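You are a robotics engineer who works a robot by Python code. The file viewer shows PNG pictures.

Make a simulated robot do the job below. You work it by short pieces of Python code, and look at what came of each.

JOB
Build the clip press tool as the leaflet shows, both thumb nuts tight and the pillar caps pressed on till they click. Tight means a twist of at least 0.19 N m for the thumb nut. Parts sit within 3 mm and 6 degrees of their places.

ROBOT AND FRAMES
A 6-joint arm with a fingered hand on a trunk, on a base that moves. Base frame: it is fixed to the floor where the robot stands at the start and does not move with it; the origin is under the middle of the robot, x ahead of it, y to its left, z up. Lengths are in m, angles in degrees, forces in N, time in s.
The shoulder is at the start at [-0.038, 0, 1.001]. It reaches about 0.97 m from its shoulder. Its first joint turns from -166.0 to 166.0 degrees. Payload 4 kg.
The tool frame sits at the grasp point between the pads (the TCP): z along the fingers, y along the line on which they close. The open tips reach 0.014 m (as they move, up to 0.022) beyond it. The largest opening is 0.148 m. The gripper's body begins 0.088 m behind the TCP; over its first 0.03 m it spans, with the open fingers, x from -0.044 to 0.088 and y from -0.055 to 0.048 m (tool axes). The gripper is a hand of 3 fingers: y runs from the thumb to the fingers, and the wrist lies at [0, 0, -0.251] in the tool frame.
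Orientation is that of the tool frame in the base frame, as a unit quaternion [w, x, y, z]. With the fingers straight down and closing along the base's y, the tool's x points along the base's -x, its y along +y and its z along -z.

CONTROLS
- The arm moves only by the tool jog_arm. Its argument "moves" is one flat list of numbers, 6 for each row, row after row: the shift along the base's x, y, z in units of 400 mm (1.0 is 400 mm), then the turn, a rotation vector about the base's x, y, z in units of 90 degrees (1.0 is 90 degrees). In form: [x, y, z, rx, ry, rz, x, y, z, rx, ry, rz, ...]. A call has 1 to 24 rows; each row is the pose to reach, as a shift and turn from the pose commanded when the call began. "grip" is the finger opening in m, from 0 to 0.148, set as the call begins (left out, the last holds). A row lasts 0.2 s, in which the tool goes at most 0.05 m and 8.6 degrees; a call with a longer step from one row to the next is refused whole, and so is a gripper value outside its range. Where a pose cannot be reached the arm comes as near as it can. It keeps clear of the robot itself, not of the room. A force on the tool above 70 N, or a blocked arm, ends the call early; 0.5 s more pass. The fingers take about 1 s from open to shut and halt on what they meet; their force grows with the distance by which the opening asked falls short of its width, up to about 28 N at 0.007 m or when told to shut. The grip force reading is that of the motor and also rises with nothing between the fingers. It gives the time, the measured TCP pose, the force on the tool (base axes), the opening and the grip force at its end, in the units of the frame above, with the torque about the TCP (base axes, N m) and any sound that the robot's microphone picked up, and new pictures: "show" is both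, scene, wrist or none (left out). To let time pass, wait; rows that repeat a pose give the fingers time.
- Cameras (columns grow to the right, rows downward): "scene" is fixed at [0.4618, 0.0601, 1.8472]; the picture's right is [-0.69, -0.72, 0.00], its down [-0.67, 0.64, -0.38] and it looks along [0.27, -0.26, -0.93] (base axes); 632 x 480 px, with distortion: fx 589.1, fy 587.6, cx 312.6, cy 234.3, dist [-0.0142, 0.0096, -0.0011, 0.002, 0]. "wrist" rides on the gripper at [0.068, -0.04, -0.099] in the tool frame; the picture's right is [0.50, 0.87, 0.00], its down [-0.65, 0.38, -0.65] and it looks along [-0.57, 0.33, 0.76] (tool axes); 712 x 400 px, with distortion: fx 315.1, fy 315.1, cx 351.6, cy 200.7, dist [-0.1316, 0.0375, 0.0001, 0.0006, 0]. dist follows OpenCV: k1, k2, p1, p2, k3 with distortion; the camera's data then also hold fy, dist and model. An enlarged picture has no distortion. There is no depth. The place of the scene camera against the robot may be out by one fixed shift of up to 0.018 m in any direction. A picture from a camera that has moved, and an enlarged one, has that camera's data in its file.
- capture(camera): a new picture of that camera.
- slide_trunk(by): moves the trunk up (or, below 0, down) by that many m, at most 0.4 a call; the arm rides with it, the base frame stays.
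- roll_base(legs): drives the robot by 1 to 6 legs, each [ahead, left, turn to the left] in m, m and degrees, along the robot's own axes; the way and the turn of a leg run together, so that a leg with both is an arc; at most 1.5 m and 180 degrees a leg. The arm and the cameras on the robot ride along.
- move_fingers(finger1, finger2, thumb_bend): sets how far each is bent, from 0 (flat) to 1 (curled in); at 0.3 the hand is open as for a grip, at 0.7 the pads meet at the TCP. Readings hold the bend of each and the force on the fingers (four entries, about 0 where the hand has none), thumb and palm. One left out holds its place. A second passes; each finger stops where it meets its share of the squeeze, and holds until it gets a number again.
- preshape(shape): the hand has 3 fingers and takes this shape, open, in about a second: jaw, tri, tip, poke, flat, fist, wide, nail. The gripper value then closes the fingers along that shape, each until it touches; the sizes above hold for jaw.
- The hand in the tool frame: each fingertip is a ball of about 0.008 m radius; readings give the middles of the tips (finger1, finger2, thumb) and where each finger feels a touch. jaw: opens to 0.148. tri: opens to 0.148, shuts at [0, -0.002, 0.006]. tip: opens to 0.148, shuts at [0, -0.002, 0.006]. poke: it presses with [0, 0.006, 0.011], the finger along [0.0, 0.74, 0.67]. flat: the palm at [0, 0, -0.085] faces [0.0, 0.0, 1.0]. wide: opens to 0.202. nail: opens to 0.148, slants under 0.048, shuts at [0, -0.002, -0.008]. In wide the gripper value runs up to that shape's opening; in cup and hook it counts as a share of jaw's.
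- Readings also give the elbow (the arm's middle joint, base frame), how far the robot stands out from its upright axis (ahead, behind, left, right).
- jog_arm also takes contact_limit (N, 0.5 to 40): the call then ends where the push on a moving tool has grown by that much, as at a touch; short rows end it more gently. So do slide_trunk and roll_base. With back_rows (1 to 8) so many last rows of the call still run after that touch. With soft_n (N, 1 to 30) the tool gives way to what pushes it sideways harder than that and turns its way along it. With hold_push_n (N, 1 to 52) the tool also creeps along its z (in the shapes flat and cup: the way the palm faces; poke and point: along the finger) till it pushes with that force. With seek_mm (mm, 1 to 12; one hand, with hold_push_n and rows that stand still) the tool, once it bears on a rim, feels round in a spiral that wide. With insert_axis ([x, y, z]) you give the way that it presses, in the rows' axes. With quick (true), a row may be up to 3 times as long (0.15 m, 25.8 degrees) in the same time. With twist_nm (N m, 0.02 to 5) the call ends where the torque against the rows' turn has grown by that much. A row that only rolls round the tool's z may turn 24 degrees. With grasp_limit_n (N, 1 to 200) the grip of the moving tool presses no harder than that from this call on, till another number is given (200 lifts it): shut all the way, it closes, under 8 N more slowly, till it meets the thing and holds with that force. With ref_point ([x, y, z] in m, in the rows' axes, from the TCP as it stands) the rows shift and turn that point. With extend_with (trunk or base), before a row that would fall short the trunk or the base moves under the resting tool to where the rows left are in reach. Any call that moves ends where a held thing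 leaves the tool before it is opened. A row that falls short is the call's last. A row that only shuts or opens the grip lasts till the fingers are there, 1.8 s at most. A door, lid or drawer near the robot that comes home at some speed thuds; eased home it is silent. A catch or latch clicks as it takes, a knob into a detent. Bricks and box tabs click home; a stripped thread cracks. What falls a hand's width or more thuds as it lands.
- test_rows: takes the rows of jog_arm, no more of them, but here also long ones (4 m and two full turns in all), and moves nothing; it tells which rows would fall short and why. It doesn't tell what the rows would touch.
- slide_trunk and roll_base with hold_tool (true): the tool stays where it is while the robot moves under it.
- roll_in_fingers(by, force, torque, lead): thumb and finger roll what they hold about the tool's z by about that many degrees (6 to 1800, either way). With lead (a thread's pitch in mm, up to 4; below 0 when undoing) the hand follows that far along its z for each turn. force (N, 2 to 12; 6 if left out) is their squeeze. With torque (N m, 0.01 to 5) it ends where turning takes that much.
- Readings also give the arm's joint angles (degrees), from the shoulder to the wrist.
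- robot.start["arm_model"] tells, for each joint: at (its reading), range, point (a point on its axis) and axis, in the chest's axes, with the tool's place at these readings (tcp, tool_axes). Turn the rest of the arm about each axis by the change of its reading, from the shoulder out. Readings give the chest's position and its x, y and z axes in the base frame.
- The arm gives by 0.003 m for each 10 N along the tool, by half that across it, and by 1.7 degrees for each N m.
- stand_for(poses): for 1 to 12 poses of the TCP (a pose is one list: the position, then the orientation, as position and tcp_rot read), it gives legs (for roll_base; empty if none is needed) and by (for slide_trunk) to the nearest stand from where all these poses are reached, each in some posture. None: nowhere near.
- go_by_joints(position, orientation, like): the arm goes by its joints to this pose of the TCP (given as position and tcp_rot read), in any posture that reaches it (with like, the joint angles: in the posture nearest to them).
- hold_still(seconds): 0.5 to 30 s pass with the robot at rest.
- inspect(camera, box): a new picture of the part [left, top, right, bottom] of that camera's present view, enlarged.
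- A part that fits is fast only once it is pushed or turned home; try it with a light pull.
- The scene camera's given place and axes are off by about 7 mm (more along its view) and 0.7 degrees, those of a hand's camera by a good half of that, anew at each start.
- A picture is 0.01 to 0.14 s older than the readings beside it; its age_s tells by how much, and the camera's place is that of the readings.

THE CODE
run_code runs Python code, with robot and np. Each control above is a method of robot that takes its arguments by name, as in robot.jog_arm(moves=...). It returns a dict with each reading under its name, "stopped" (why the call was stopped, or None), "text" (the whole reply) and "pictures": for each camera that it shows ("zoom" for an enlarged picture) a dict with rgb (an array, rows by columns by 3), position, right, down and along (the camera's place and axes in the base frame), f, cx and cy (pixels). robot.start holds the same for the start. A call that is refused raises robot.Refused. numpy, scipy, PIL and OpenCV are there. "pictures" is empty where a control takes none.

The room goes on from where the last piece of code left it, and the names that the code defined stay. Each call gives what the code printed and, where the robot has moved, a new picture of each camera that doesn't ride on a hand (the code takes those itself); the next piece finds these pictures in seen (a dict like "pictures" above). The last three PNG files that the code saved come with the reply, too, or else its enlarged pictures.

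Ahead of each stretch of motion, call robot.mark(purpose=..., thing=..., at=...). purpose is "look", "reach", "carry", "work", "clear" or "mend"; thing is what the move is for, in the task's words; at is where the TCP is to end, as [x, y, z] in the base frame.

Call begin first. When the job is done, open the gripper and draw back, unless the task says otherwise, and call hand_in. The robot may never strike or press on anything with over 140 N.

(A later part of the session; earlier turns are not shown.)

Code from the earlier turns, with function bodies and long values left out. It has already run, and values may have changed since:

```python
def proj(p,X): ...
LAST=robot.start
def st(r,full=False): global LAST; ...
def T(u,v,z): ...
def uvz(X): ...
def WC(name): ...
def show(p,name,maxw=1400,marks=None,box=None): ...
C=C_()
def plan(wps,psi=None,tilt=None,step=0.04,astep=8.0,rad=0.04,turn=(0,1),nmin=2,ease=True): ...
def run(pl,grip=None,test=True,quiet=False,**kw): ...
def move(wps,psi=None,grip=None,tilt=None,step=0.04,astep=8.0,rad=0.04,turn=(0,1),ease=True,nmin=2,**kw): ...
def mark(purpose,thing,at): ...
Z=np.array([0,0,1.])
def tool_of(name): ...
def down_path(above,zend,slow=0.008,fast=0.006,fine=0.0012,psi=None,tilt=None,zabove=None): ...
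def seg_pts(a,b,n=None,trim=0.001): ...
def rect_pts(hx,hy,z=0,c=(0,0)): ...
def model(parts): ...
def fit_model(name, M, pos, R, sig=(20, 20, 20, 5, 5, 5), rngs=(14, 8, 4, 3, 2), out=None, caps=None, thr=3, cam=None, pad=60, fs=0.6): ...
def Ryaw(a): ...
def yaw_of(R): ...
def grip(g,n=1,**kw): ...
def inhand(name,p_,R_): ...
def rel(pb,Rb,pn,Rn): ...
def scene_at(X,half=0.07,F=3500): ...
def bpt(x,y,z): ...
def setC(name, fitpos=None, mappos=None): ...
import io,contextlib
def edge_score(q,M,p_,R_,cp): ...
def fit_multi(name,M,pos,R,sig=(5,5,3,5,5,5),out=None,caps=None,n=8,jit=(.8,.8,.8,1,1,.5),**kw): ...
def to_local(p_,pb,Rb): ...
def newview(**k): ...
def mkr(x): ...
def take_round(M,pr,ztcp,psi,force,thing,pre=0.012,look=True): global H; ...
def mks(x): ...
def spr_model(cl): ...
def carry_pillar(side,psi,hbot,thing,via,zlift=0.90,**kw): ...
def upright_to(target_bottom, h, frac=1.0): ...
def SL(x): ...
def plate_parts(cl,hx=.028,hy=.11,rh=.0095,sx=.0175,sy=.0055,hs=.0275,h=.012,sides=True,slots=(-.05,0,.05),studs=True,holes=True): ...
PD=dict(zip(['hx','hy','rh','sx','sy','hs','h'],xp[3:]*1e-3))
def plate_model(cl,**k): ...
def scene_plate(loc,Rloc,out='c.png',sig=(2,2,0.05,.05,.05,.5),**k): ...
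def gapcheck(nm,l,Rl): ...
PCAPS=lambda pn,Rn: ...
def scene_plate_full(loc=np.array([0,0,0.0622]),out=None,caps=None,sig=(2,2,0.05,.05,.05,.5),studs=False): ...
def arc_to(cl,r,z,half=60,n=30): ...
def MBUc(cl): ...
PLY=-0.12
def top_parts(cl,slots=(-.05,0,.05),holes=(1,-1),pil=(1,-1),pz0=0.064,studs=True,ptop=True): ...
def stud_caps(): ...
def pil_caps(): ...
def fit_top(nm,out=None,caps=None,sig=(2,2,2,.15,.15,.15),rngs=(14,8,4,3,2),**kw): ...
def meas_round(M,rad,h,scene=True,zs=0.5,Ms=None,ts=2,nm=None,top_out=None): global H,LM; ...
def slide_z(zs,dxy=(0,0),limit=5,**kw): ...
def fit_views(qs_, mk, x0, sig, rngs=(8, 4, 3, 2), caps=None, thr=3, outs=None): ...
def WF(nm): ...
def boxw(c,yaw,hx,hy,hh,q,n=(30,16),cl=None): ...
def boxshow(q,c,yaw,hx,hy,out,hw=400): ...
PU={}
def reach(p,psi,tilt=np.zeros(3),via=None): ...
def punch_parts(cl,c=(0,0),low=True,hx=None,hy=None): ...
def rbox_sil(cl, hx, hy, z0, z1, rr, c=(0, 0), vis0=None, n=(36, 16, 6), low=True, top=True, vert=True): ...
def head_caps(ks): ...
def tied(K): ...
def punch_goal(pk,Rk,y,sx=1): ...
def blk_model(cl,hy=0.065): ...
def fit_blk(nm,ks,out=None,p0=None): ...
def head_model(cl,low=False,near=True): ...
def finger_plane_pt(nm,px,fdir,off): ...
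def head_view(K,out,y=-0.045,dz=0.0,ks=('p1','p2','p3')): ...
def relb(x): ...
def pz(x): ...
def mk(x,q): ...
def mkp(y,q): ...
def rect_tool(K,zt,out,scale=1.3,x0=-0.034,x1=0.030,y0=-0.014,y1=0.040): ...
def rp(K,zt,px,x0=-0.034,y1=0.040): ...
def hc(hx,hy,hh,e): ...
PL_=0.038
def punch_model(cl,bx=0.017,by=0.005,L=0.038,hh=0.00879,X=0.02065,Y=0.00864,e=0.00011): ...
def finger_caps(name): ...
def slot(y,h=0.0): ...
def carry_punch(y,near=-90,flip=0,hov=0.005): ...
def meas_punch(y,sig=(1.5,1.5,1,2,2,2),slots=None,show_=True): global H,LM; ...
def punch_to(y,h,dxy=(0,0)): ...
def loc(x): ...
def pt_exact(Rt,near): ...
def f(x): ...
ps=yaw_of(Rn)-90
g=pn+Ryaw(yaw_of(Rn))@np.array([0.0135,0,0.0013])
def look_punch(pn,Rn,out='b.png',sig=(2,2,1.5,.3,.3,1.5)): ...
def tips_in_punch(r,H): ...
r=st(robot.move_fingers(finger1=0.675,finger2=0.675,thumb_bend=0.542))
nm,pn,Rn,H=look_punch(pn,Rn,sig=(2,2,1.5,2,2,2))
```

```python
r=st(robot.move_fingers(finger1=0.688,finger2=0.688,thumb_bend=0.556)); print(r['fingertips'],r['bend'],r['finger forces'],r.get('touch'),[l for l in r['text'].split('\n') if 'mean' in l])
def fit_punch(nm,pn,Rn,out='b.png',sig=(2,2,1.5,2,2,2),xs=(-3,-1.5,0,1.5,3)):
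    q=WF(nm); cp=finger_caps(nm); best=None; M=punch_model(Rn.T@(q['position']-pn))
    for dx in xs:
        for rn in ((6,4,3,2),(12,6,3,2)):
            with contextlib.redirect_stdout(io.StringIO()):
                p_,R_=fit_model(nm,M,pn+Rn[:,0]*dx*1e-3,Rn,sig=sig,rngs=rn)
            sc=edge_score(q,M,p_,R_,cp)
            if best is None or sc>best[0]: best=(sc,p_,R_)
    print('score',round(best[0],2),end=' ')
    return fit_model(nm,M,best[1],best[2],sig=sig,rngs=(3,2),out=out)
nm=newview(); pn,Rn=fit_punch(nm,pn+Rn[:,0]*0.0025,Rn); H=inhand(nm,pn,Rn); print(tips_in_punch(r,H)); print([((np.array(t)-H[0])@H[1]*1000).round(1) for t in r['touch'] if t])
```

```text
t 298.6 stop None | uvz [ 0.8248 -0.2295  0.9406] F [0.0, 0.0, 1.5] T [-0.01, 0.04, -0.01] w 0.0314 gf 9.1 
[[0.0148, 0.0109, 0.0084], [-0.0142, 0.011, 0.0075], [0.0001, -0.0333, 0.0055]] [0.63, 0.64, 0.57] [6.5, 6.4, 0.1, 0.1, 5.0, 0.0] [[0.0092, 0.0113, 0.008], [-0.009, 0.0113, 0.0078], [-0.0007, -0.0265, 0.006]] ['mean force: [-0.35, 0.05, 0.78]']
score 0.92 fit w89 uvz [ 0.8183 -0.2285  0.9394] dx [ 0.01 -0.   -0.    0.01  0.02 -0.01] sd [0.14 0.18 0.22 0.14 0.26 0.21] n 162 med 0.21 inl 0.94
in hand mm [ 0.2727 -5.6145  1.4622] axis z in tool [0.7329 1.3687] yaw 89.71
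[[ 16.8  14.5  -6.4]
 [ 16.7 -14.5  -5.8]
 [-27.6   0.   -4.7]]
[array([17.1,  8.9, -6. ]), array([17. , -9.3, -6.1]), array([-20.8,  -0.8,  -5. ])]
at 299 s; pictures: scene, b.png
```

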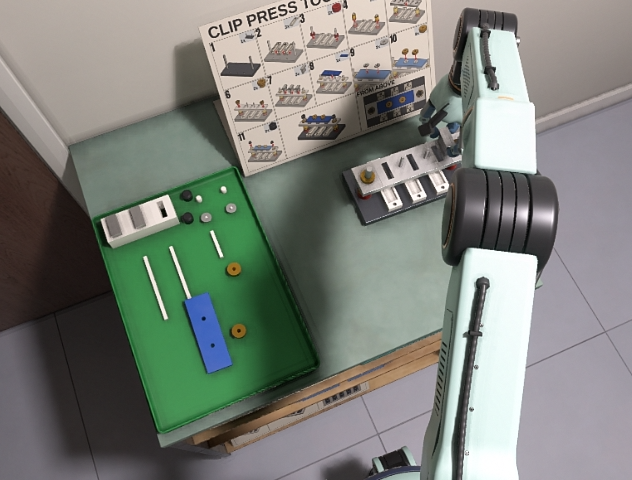

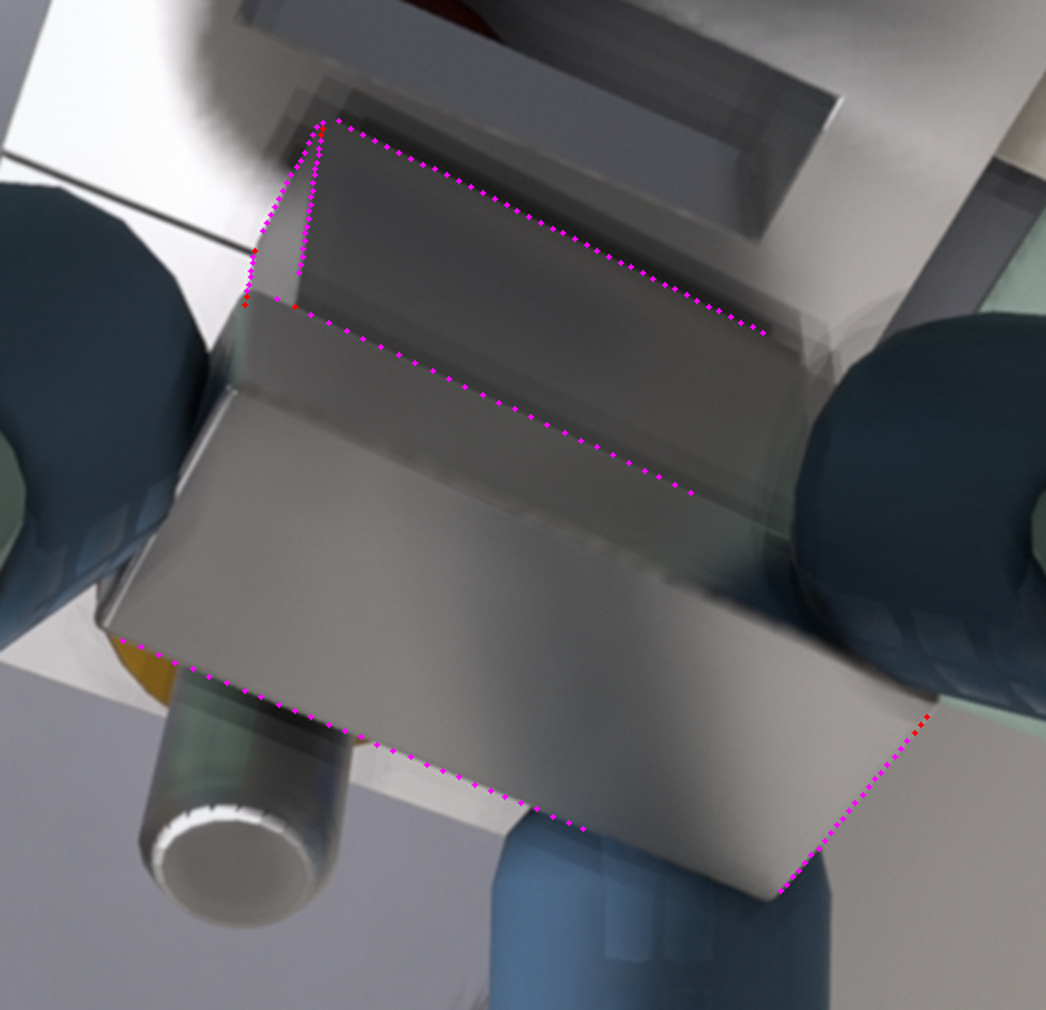

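```python
caps=[(pn+Rn@np.array([-.015,0,z_]),pn+Rn@np.array([.015,0,z_]),r_) for z_,r_ in((-.004,.011),(-.015,.007),(-.024,.007),(-.033,.0065))]
pb,Rb=fit_top(nm,None,caps=caps,sig=(2,2,2,.12,.12,.12)); rel(pb,Rb,pn,Rn)
Rr=Rb.T@Rn; LM=dict(nm=nm,pb=pb,Rb=Rb,pn=pn,Rn=Rn,yw=np.degrees(np.arctan2(Rr[1,0],Rr[0,0]))-PLY)
g,ps,tl=punch_to(-0.05,0.006); mark('carry','punch',g-0.029*Z)
pl=[(C.p+0.0015*Z,C.psi,C.tilt)]+plan([C.p+0.005*Z,g+0.001*Z,g],ps,tl,step=0.005,rad=0.002,turn=(0.2,0.9))[1:]
r=run(pl,contact_limit=4)
def meas_punch(y,sig=(1.5,1.5,1,2,2,2),slots=None,show_=True):
    global H,LM
    nm=newview(); P,R=tool_of(nm); q=WC(nm)
    pn,Rn=fit_punch(nm,P+R@H[0],R@H[1],sig=sig,xs=(-1.2,0,1.2))
    caps=[(pn+Rn@np.array([-.015,0,z]),pn+Rn@np.array([.015,0,z]),r_) for z,r_ in((-.004,.011),(-.015,.007),(-.024,.007),(-.033,.0065))]
    pb,Rb=fit_top(nm,'a.png',caps=caps,sig=(2,2,2,.12,.12,.12),**({} if slots is None else dict(slots=slots)))
    H=inhand(nm,pn,Rn); bot=to_local(pn-PL_*Rn[:,2],pb,Rb)-slot(y)
    Rr=Rb.T@Rn; ax=np.degrees(Rr[:2,2]); yw=(np.degrees(np.arctan2(Rr[1,0],Rr[0,0]))-PLY+90)%180-90
    print('>> blade bottom rel slot mm',(bot*1000).round(2),'axis lean deg',ax.round(2),'yaw',round(yw,2),'ff',LAST['finger forces'][:5])
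    LM=dict(nm=nm,pb=pb,Rb=Rb,pn=pn,Rn=Rn,bot=bot,yw=yw)
    if show_:
        c=proj(q,pn-0.03*Rn[:,2])[0]; sl=pb+(slot(y)+np.array([(.0175,.0054,0),(-.0175,.0054,0),(-.0175,-.0054,0),(.0175,-.0054,0)]))@Rb.T
        show(q,'c.png',marks={'s':sl},box=(c[0]-380,c[1]-300,c[0]+380,c[1]+330))
    return bot
bot=meas_punch(-0.05); print(tips_in_punch(r,H))
```

```text
fit w89 uvz [ 0.8125 -0.1647  0.8373] dx [ 0.86 -0.24 -0.59  0.04 -0.04  0.03] sd [0.11 0.11 0.14 0.09 0.1  0.06] n 246 med 0.65 inl 0.55
rel mm [  7.21 -63.51 102.09] rot [-1.09  1.52 -4.68]
t 300.2 stop None | uvz [ 0.8173 -0.2163  0.9463] F [-0.2, -0.4, -1.6] T [-0.03, -0.01, 0.01] w 0.0313 gf 8.4 
    read-cmd mm [-0.0477  0.03    0.1121] psi -91.72 -91.69 tilt [ 0.8631 -1.1641] j [31.4, 53.0, 0.0, 59.1, 4.8, 62.6, -31.5] chest z 1.1559
score 0.92 fit w90 uvz [ 0.8125 -0.2155  0.9437] dx [-0.01 -0.    0.    0.   -0.02 -0.  ] sd [0.15 0.15 0.21 0.14 0.25 0.23] n 155 med 0.21 inl 0.96
fit w90 uvz [ 0.8128 -0.1648  0.8377] dx [ 1.24 -0.29 -0.19 -0.02 -0.06 -0.05] sd [0.1  0.11 0.14 0.08 0.1  0.06] n 281 med 0.59 inl 0.67
in hand mm [ 0.3235 -5.2435  1.7586] axis z in tool [1.2451 1.5745] yaw 89.68
>> blade bottom rel slot mm [-0.01 -1.    5.74] axis lean deg [0.6  0.37] yaw -0.01 ff [6.3, 6.2, 0.1, 0.0, 4.2]
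[[ 16.4  14.5  -5.9]
 [ 16.3 -14.5  -5.6]
 [-26.7  -0.1  -5. ]]
at 300 s; pictures: scene, b.png, a.png, c.png
```

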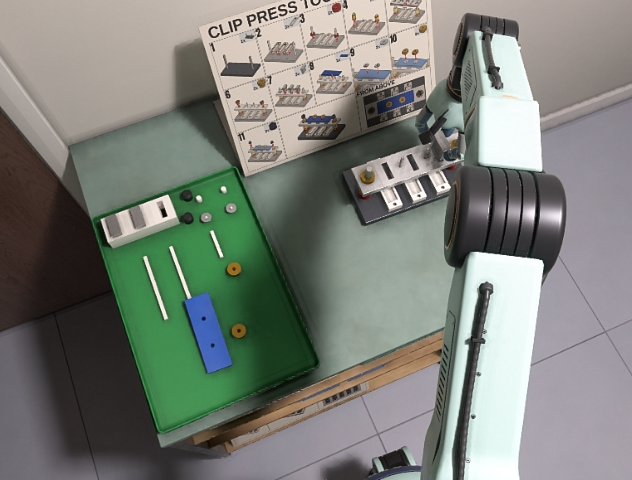

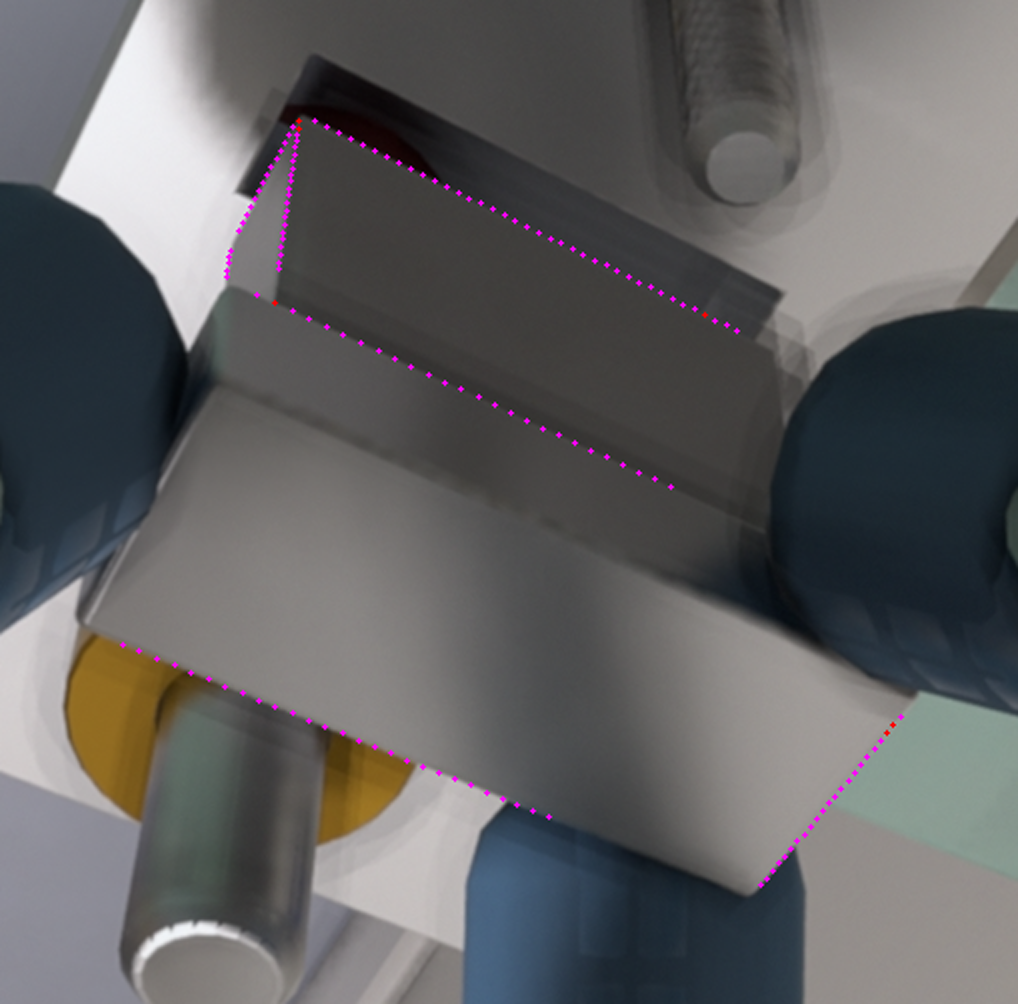

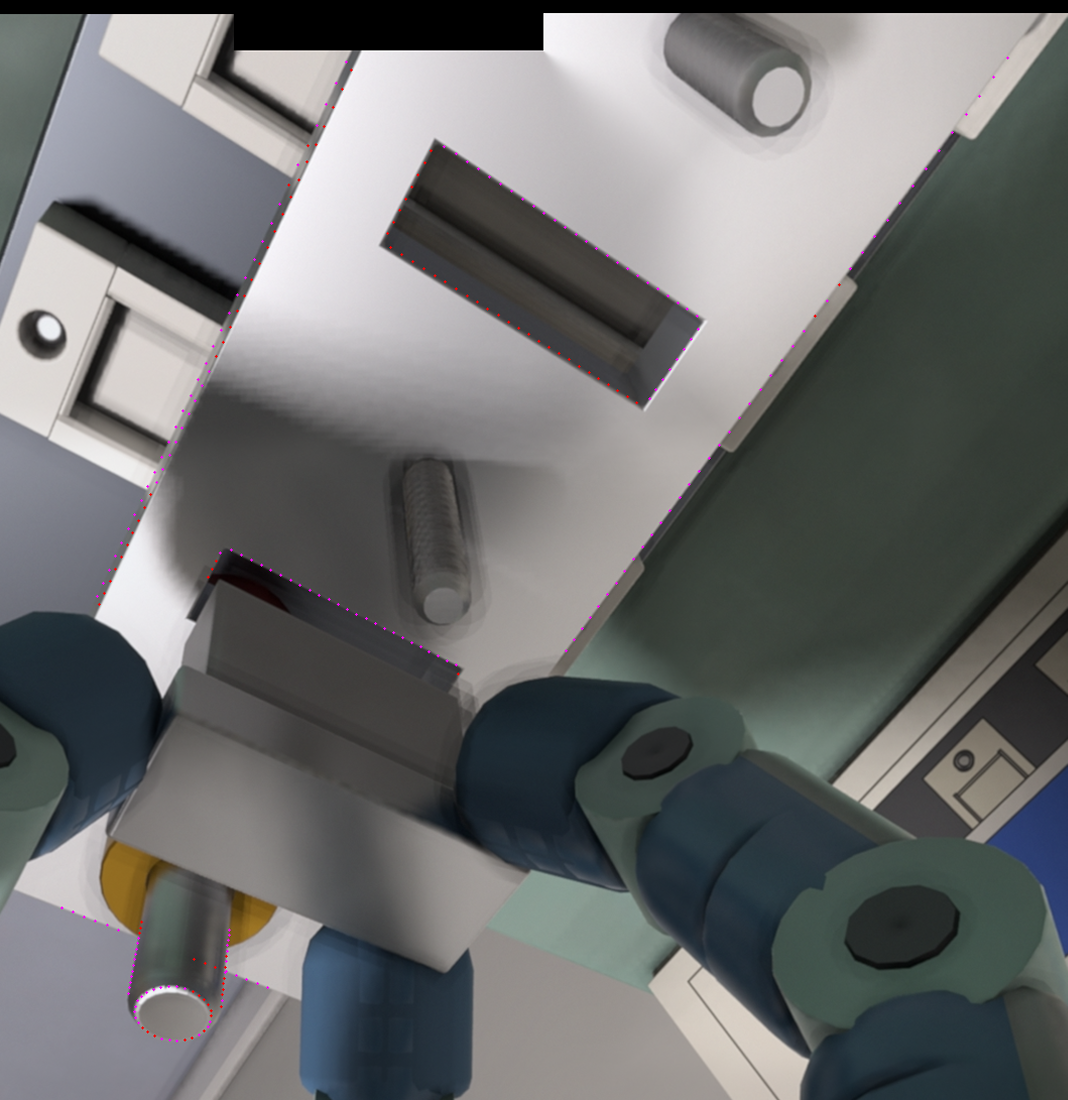

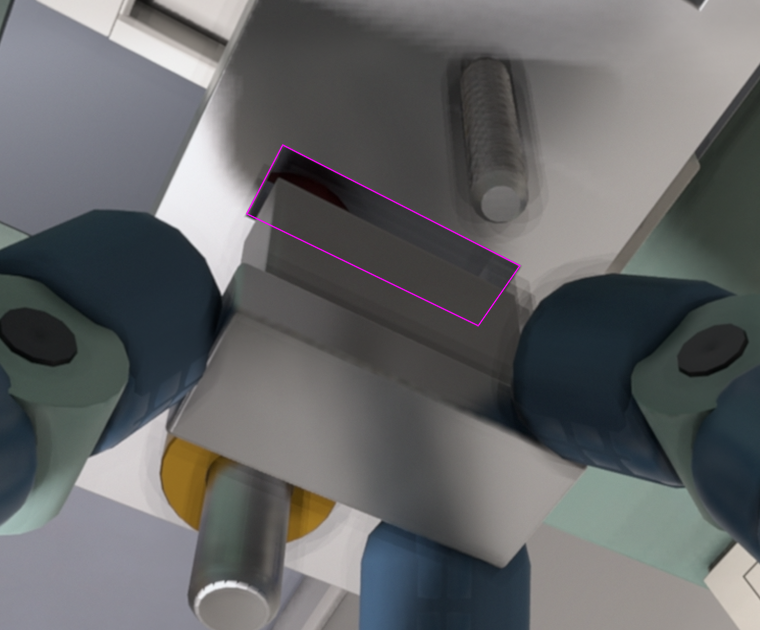

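```python
PD['sy']=0.00555; PD['sx']=0.01755
g,ps,tl=punch_to(-0.05,0.0057,dxy=(0,-0.00015))
pl=[(C.p+(g-C.p)*0.8-0.0012*Z,C.psi+(ps-C.psi)*.8,C.tilt+(tl-C.tilt)*.8)]+[(g-z_*1e-3*Z,ps,tl) for z_ in (2.4,3.7,5,6.5,9,13.5,18,22.5,25.5,27.5)]
r=run(pl,contact_limit=4); print(r['finger forces'],r.get('touch'))
bot=meas_punch(-0.05,slots=(0,.05))
```

```text
t 302.9 stop None | uvz [ 0.8182 -0.2159  0.9185] F [-1.1, 0.4, -2.1] T [-0.02, 0.0, 0.02] w 0.0312 gf 8.0 
    read-cmd mm [ 1.2428 -0.1156 -0.2023] psi -91.83 -91.7 tilt [ 1.0402 -1.7104] j [31.4, 54.7, 0.0, 60.4, 5.6, 59.2, -32.2] chest z 1.1559
[6.2, 6.3, 0.0, 0.0, 4.4, 0.1] [[0.0088, 0.0111, 0.0083], [-0.0091, 0.0107, 0.0082], [-0.0006, -0.026, 0.0063]]
score 0.54 fit w91 uvz [ 0.8121 -0.2148  0.9169] dx [-0.   -0.02 -0.    0.2  -0.    0.05] sd [0.25 0.19 0.29 0.31 0.58 0.39] n 159 med 0.31 inl 0.73
fit w91 uvz [ 0.8123 -0.1647  0.8379] dx [ 0.69 -0.22  0.03 -0.   -0.05 -0.01] sd [0.1  0.09 0.11 0.07 0.1  0.05] n 240 med 0.46 inl 0.64
in hand mm [ 0.4025 -5.1556  1.5607] axis z in tool [0.3859 2.0763] yaw 90.0
>> blade bottom rel slot mm [  0.25   0.48 -21.21] axis lean deg [ 0.39 -0.82] yaw -0.3 ff [6.2, 6.3, 0.0, 0.0, 4.4]
at 303 s; pictures: scene, b.png, a.png, c.png
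```

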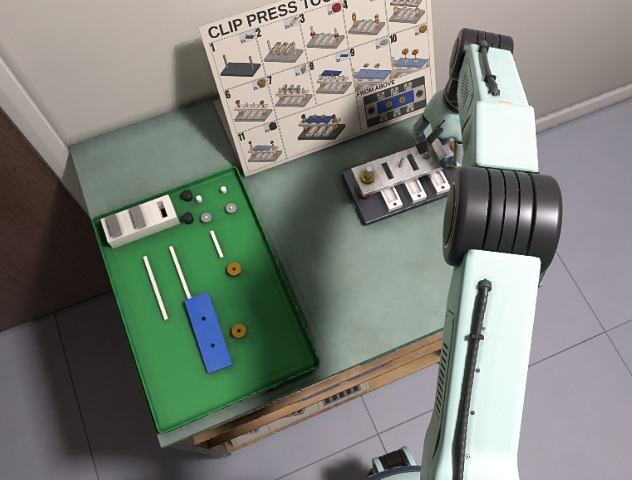

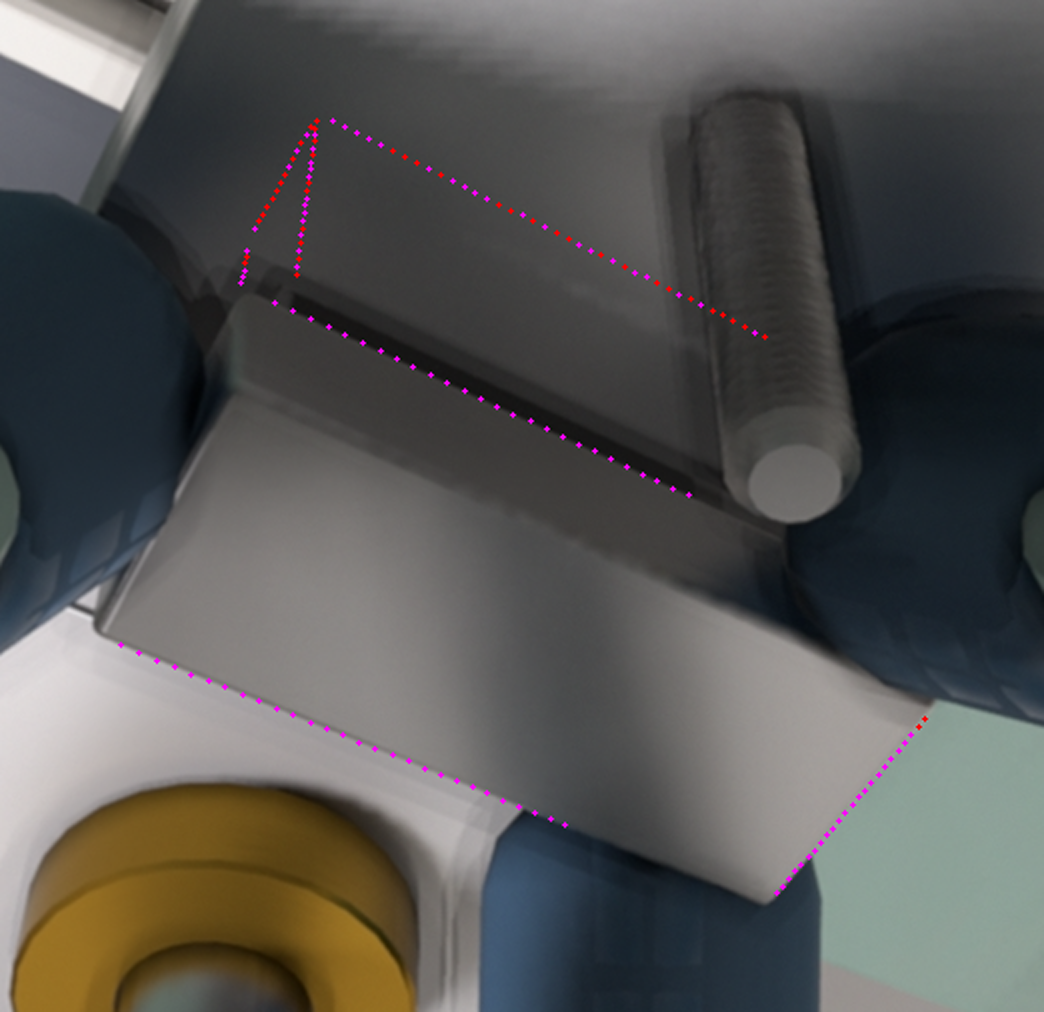

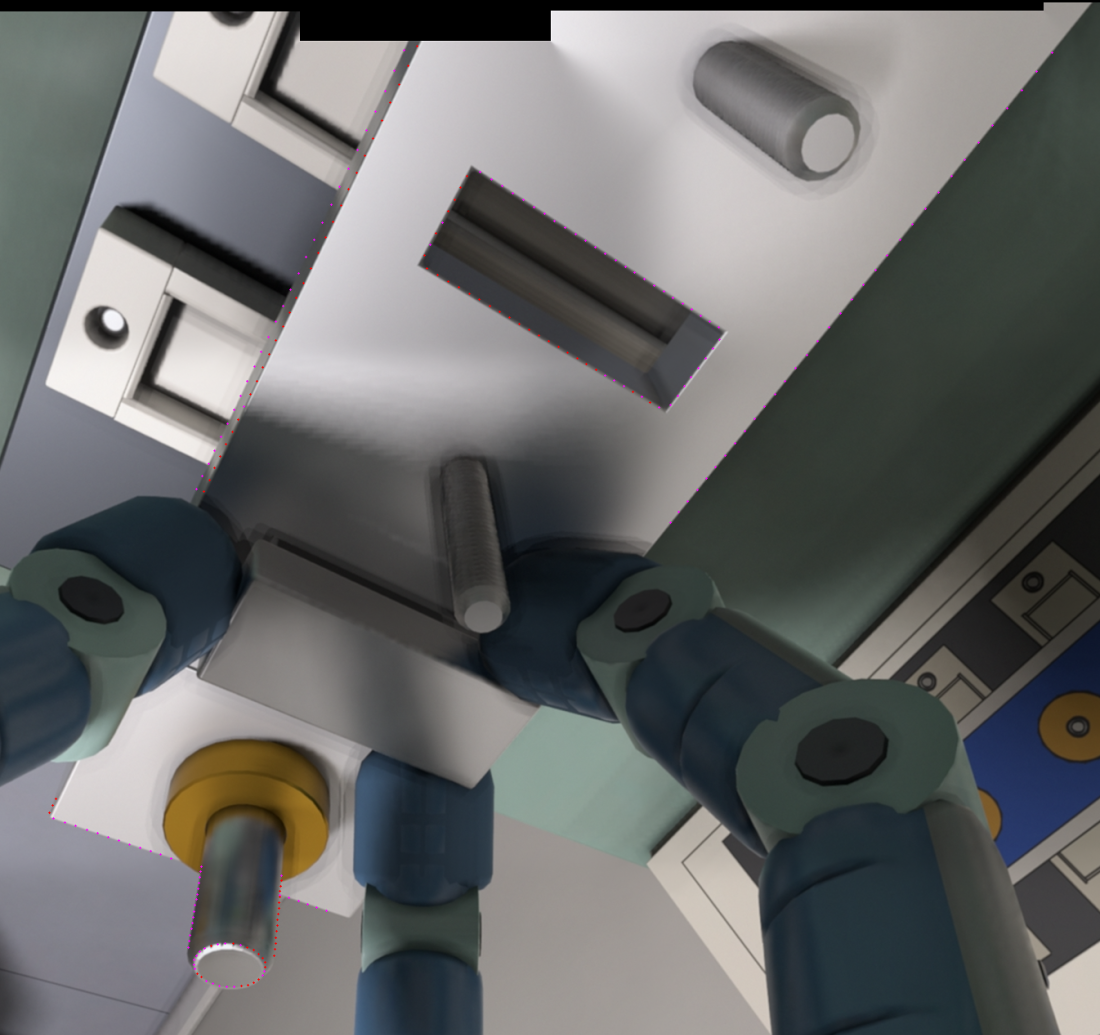

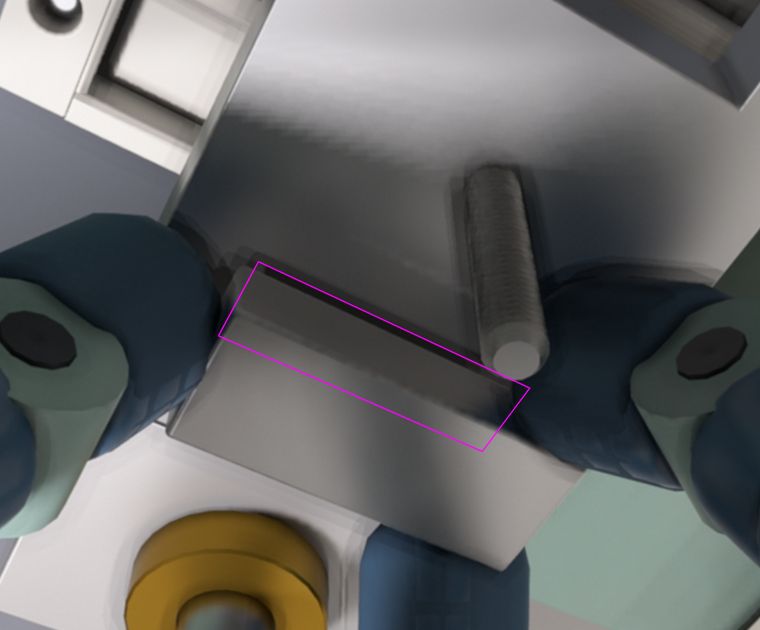

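```python
p0=uvz(C.p); mark('clear','punch',T(p0[0],p0[1],0.962))
r=run([(C.p-0.0008*Z,C.psi,C.tilt)]+[(T(p0[0],p0[1],p0[2]+dz),C.psi,C.tilt*k) for dz,k in ((0.003,1),(0.018,.7),(0.036,.3),(0.043,0))],grip=0.060)
r=st(robot.preshape(shape='nail'))
BLK=T(0.9195,0.3350,0.8562)
for k,y in (('p1',.045),('p2',0),('p3',-.045)): PU[k]=(BLK+T(0,y,0.009),0.3)
g=BLK+T(-0.006,-0.0005,0.0135); mark('reach','punch',g-0.012*Z); gg=uvz(g)
r=move([T(p0[0]+0.003,p0[1]+0.02,0.966),T(0.86,0.12,0.955),T(gg[0],gg[1],0.895),g],psi=-89.7,tilt=np.zeros(3),rad=[0.015,0.06,0.02],grip=0.033)
def blk_model(cl,hy=0.065,pockets=()):
    parts=[seg_pts((0.025,-hy,0),(0.025,hy,0),90),seg_pts((-0.025,-hy,0),(-0.025,hy,0),90),seg_pts((-0.025,-hy,0),(0.025,-hy,0),40),seg_pts((-0.025,hy,0),(0.025,hy,0),40)]
    for s_ in (1,-1):
        if s_*cl[0]>0.025: parts.append(seg_pts((s_*0.025,-hy,-0.0317),(s_*0.025,hy,-0.0317),90))
    for y in pockets: parts+=rect_pts(0.01755,0.00555,0,(0,y))
    return model(parts)
def fit_blk(nm,ks,out=None,p0=None,caps=[]):
    cl=Ryaw(0).T@(WC(nm)['position']-BLK); pockets=[y for k,y in (('p1',.045),('p2',0),('p3',-.045)) if k not in ks]
    return fit_multi(nm,blk_model(cl,pockets=pockets),BLK if p0 is None else p0,Ryaw(0.3),sig=(3,3,2,.15,.15,.5),out=out,jit=(1,1,.7,0,0,0),caps=head_caps(ks)+caps,n=12)
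nm=newview(); pk,Rk=head_view(nm,'a.png',y=0,ks=('p1','p2')); P,R=tool_of(nm); print(r['fingertips']); show(WC(nm),'b.png')
qs2=scene_at(bpt(0,0,0.05),0.15); show(qs2,'c.png')
```

```text
t 305.3 stop None | uvz [ 0.8176 -0.2158  0.9631] F [1.0, -0.9, -0.4] T [-0.03, -0.02, 0.01] w 0.0594 gf 0.0 
    read-cmd mm [ 0.6673 -0.0218  1.3977] psi -91.87 -91.7 tilt [0.038  0.2533] j [30.9, 52.4, 0.0, 57.4, 3.1, 65.5, -30.1] chest z 1.1559
t 306.2 stop None | uvz [ 0.8176 -0.2157  0.9629] F [-0.5, 0.2, 0.4] T [-0.04, 0.03, 0.01] w 0.1407 gf 0.0 
t 310.2 stop None | uvz [0.9144 0.3345 0.8687] F [0.3, 0.3, 0.3] T [0.01, 0.03, 0.02] w 0.033 gf 0.1 
    read-cmd mm [ 0.9188  0.0092 -1.    ] psi -89.9 -89.7 tilt [-0.1898  0.1285] j [-17.7, 69.0, 0.0, 38.2, -2.1, 67.8, 18.4] chest z 1.1559
score 0.87 fit w92 uvz [0.9195 0.3353 0.856 ] dx [-0.    0.    0.02  0.01 -0.01  0.01] sd [0.03 0.04 0.08 0.07 0.07 0.04] n 274 med 0.28 inl 0.88
TCP rel head foot mm [-5.8383  0.4553 12.2401]
[[0.0205, 0.0125, -0.0076], [-0.0211, 0.0128, -0.0083], [-0.0001, -0.0236, -0.0082]]
at 310 s; pictures: scene, a.png, b.png, c.png
```

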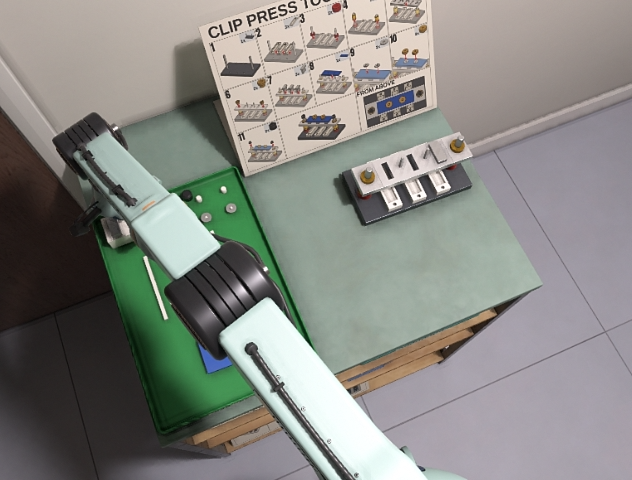

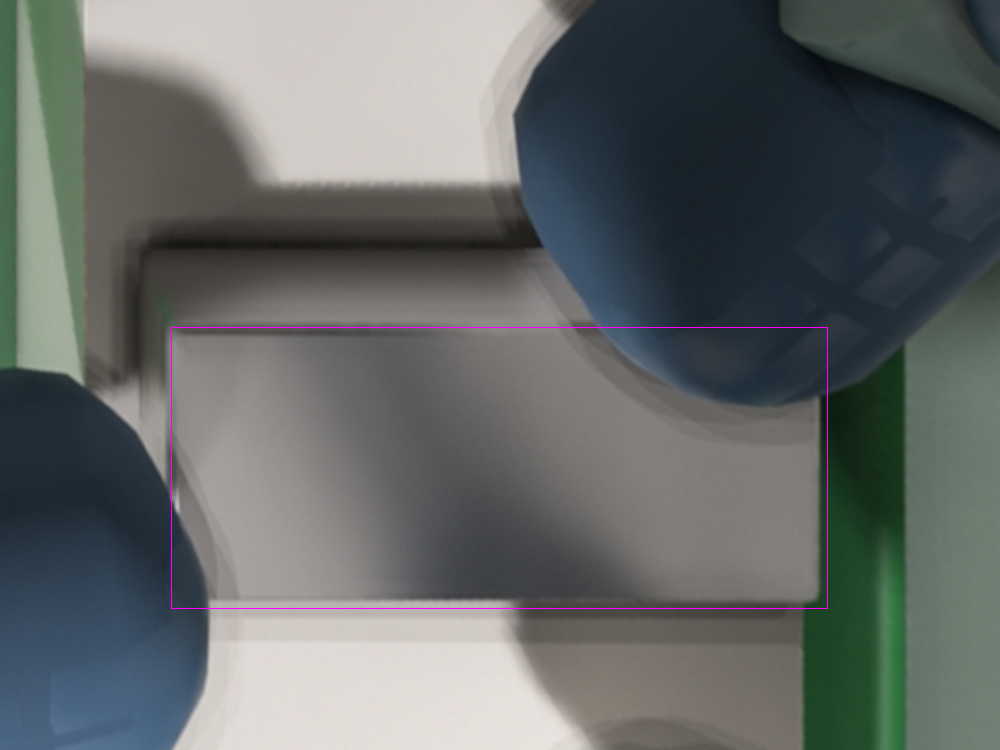

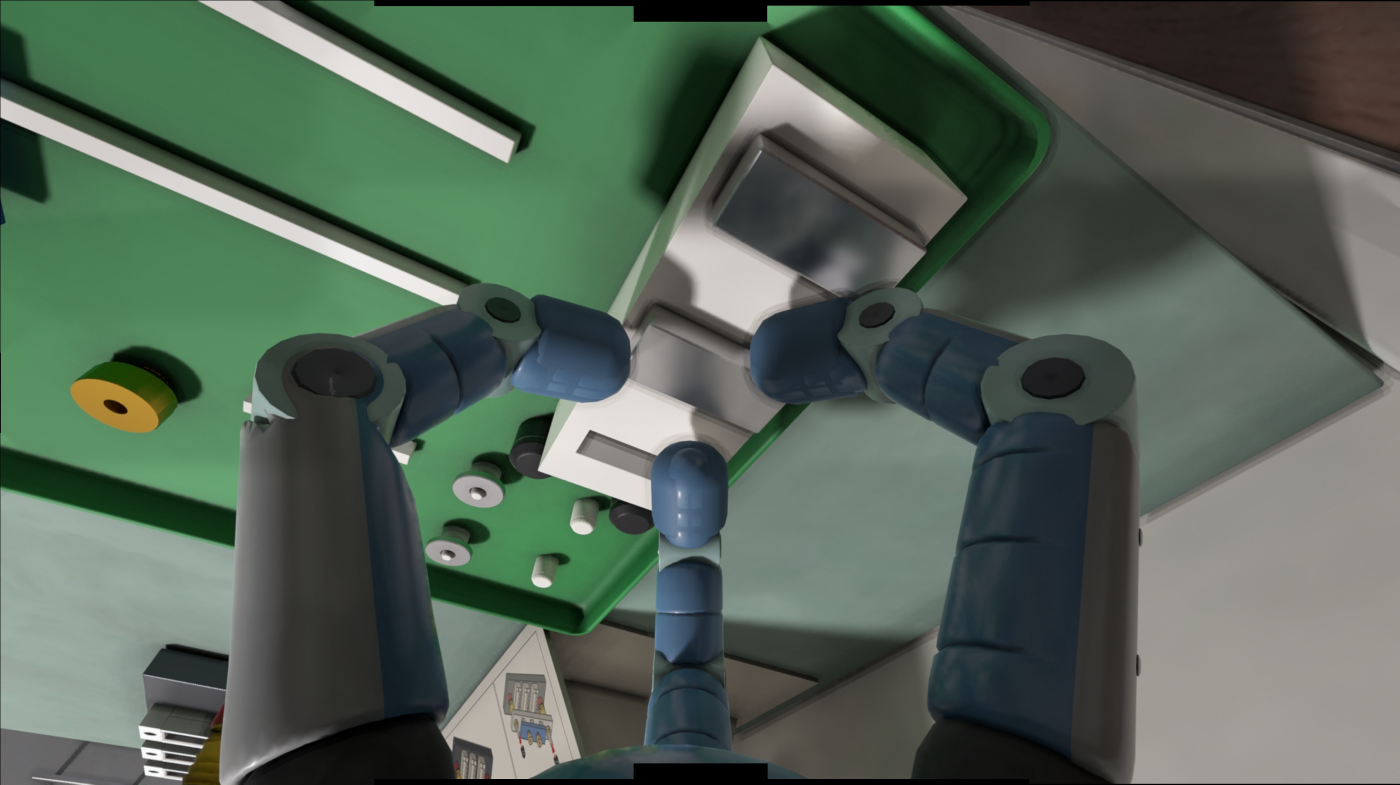

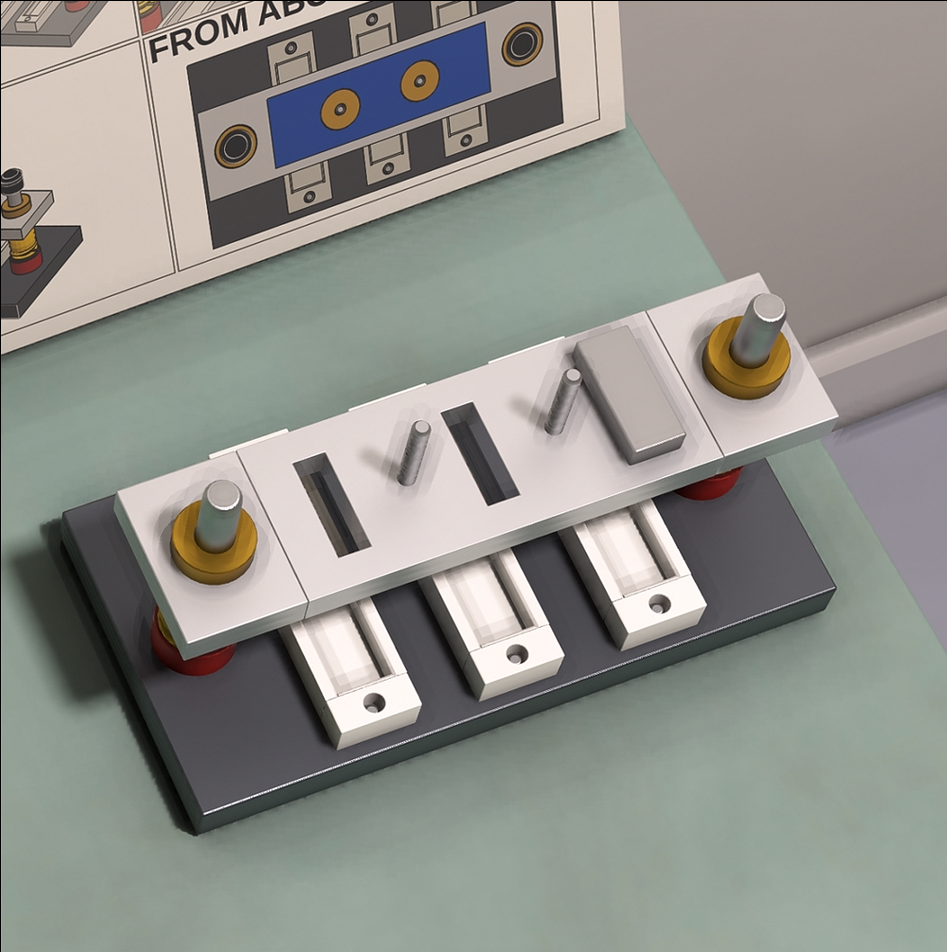

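```python
r=run([(C.p+T(-0.0013,-0.0007,-dz*1e-3),C.psi,C.tilt) for dz in (2.5,6,8.3,9.7,10.8)],contact_limit=2)
nm=newview(); pk,Rk=head_view(nm,'a.png',y=0,ks=('p1','p2')); P,R=tool_of(nm)
def relb(x,y=0): return (((P+np.array(x)@R.T-pk)@Rk-np.array([0,y,0]))*1000).round(1)
print('tips',relb(r['fingertips']),r['finger forces'],r.get('touch'))
```

```text
t 311.6 stop None | uvz [0.9129 0.3349 0.8586] F [0.5, -0.5, 1.0] T [0.03, -0.04, 0.03] w 0.033 gf 0.1 
    read-cmd mm [ 0.6782  1.0647 -0.3   ] psi -89.9 -89.7 tilt [-0.0949  0.0643] j [-17.6, 69.4, 0.0, 38.8, -2.1, 66.6, 18.4] chest z 1.1559
score 0.86 fit w93 uvz [0.9188 0.3357 0.8563] dx [-0.  0.  0.  0. -0.  0.] sd [0.03 0.04 0.08 0.06 0.06 0.03] n 275 med 0.25 inl 0.87
TCP rel head foot mm [-6.8848 -0.1232  2.8063]
tips [[  5.8  20.3  10.3]
 [  5.8 -21.3  11.1]
 [-30.5   0.   11.1]] [1.3, 0.0, 0.0, 0.0, 0.0, 0.1] [[0.0357, 0.0193, -0.006], None, None]
at 312 s; pictures: scene, a.png
```

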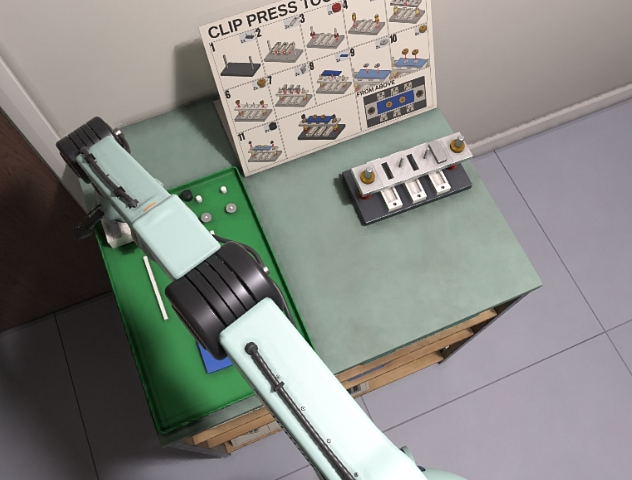

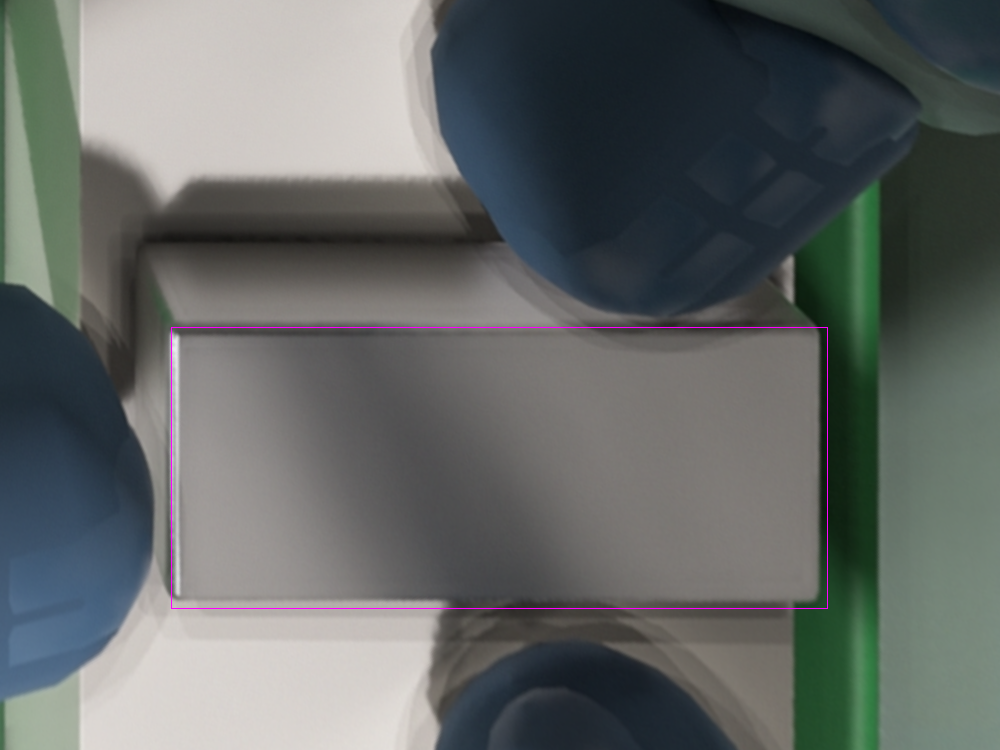

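```python
r=run([(C.p-0.0012*Z,C.psi,C.tilt)],quiet=True)
r=grip(0.0,grasp_limit_n=9)
mark('carry','punch',C.p+T(-0.002,-0.022,0.031))
r=run([(C.p+dz*1e-3*Z,C.psi,C.tilt) for dz in (1.5,4,8,12)],contact_limit=8)
print(r['fingertips'],r['finger forces'],r.get('touch'))
nm=newview(); pk,Rk=head_view(nm,'a.png',y=0,dz=0.012,ks=('p1','p2')); P,R=tool_of(nm)
pn,Rn=fit_punch(nm,pk+Rk@np.array([0,0,0.021]),Rk,out='b.png',sig=(1,1,1.5,1.5,1.5,1.5),xs=(0,1)); H=inhand(nm,pn,Rn); rel(pk,Rk,pn,Rn); print(tips_in_punch(r,H)); print([((np.array(t)-H[0])@H[1]*1000).round(1) for t in r['touch'] if t])
```

```text
t 312.0 stop None | uvz [0.9131 0.334  0.8576] F [-1.0, -0.2, 3.2] T [0.08, -0.11, 0.02] w 0.0332 gf 0.0 
t 313.7 stop None | uvz [0.9132 0.3339 0.8579] F [0.0, 0.0, 4.0] T [0.06, -0.08, -0.07] w 0.022 gf 9.1 
    tips [[0.016, 0.0084, -0.0087], [-0.0151, 0.0076, -0.0086], [0.0002, -0.0191, -0.0092]] ff [9.8, 6.5, 0.0, 0.1, 5.6] touch [[0.0098, 0.0104, -0.0016], [-0.0083, 0.0073, -0.0016], [-0.0001, -0.014, -0.0055]]
t 315.0 stop None | uvz [0.913  0.3337 0.8687] F [-1.9, 1.2, -2.2] T [0.0, 0.0, 0.0] w 0.0208 gf 8.8 
    read-cmd mm [ 0.8062 -0.0682 -1.    ] psi -89.74 -89.7 tilt [-0.3159  0.3516] j [-17.6, 68.6, 0.0, 39.0, -2.1, 67.4, 18.3] chest z 1.1558
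[[0.016, 0.0079, -0.0082], [-0.0154, 0.008, -0.0079], [0.0005, -0.0183, -0.0083]] [6.9, 6.6, 0.0, 0.1, 2.3, 0.0] [[0.0096, 0.0085, -0.0013], [-0.0081, 0.0086, -0.001], [0.0003, -0.0121, -0.0045]]
score 0.87 fit w94 uvz [0.9201 0.3355 0.8558] dx [-0.    0.   -0.    0.   -0.02  0.  ] sd [0.03 0.03 0.08 0.07 0.07 0.04] n 264 med 0.25 inl 0.87
TCP rel head foot mm [-6.7885 -1.0854 12.2426]
score 0.23 fit w94 uvz [0.92   0.336  0.8775] dx [-0.18  0.08  0.37  0.18 -0.27 -0.37] sd [0.14 0.32 0.37 0.42 0.36 0.45] n 141 med 1.15 inl 0.41
in hand mm [ 1.6139  6.6924 -9.4488] axis z in tool [-0.6443 -0.4813] yaw 90.28
rel mm [-0.03  0.51 21.65] rot [ 0.4  -0.18 -0.75]
[[  1.1  14.4  -1.4]
 [  1.4 -17.   -1.4]
 [-25.   -1.2  -0.9]]
[array([ 1.7,  7.9, -8.3]), array([ 1.9, -9.8, -8.4]), array([-18.8,  -1.5,  -4.8])]
at 315 s; pictures: scene, a.png, b.png
```

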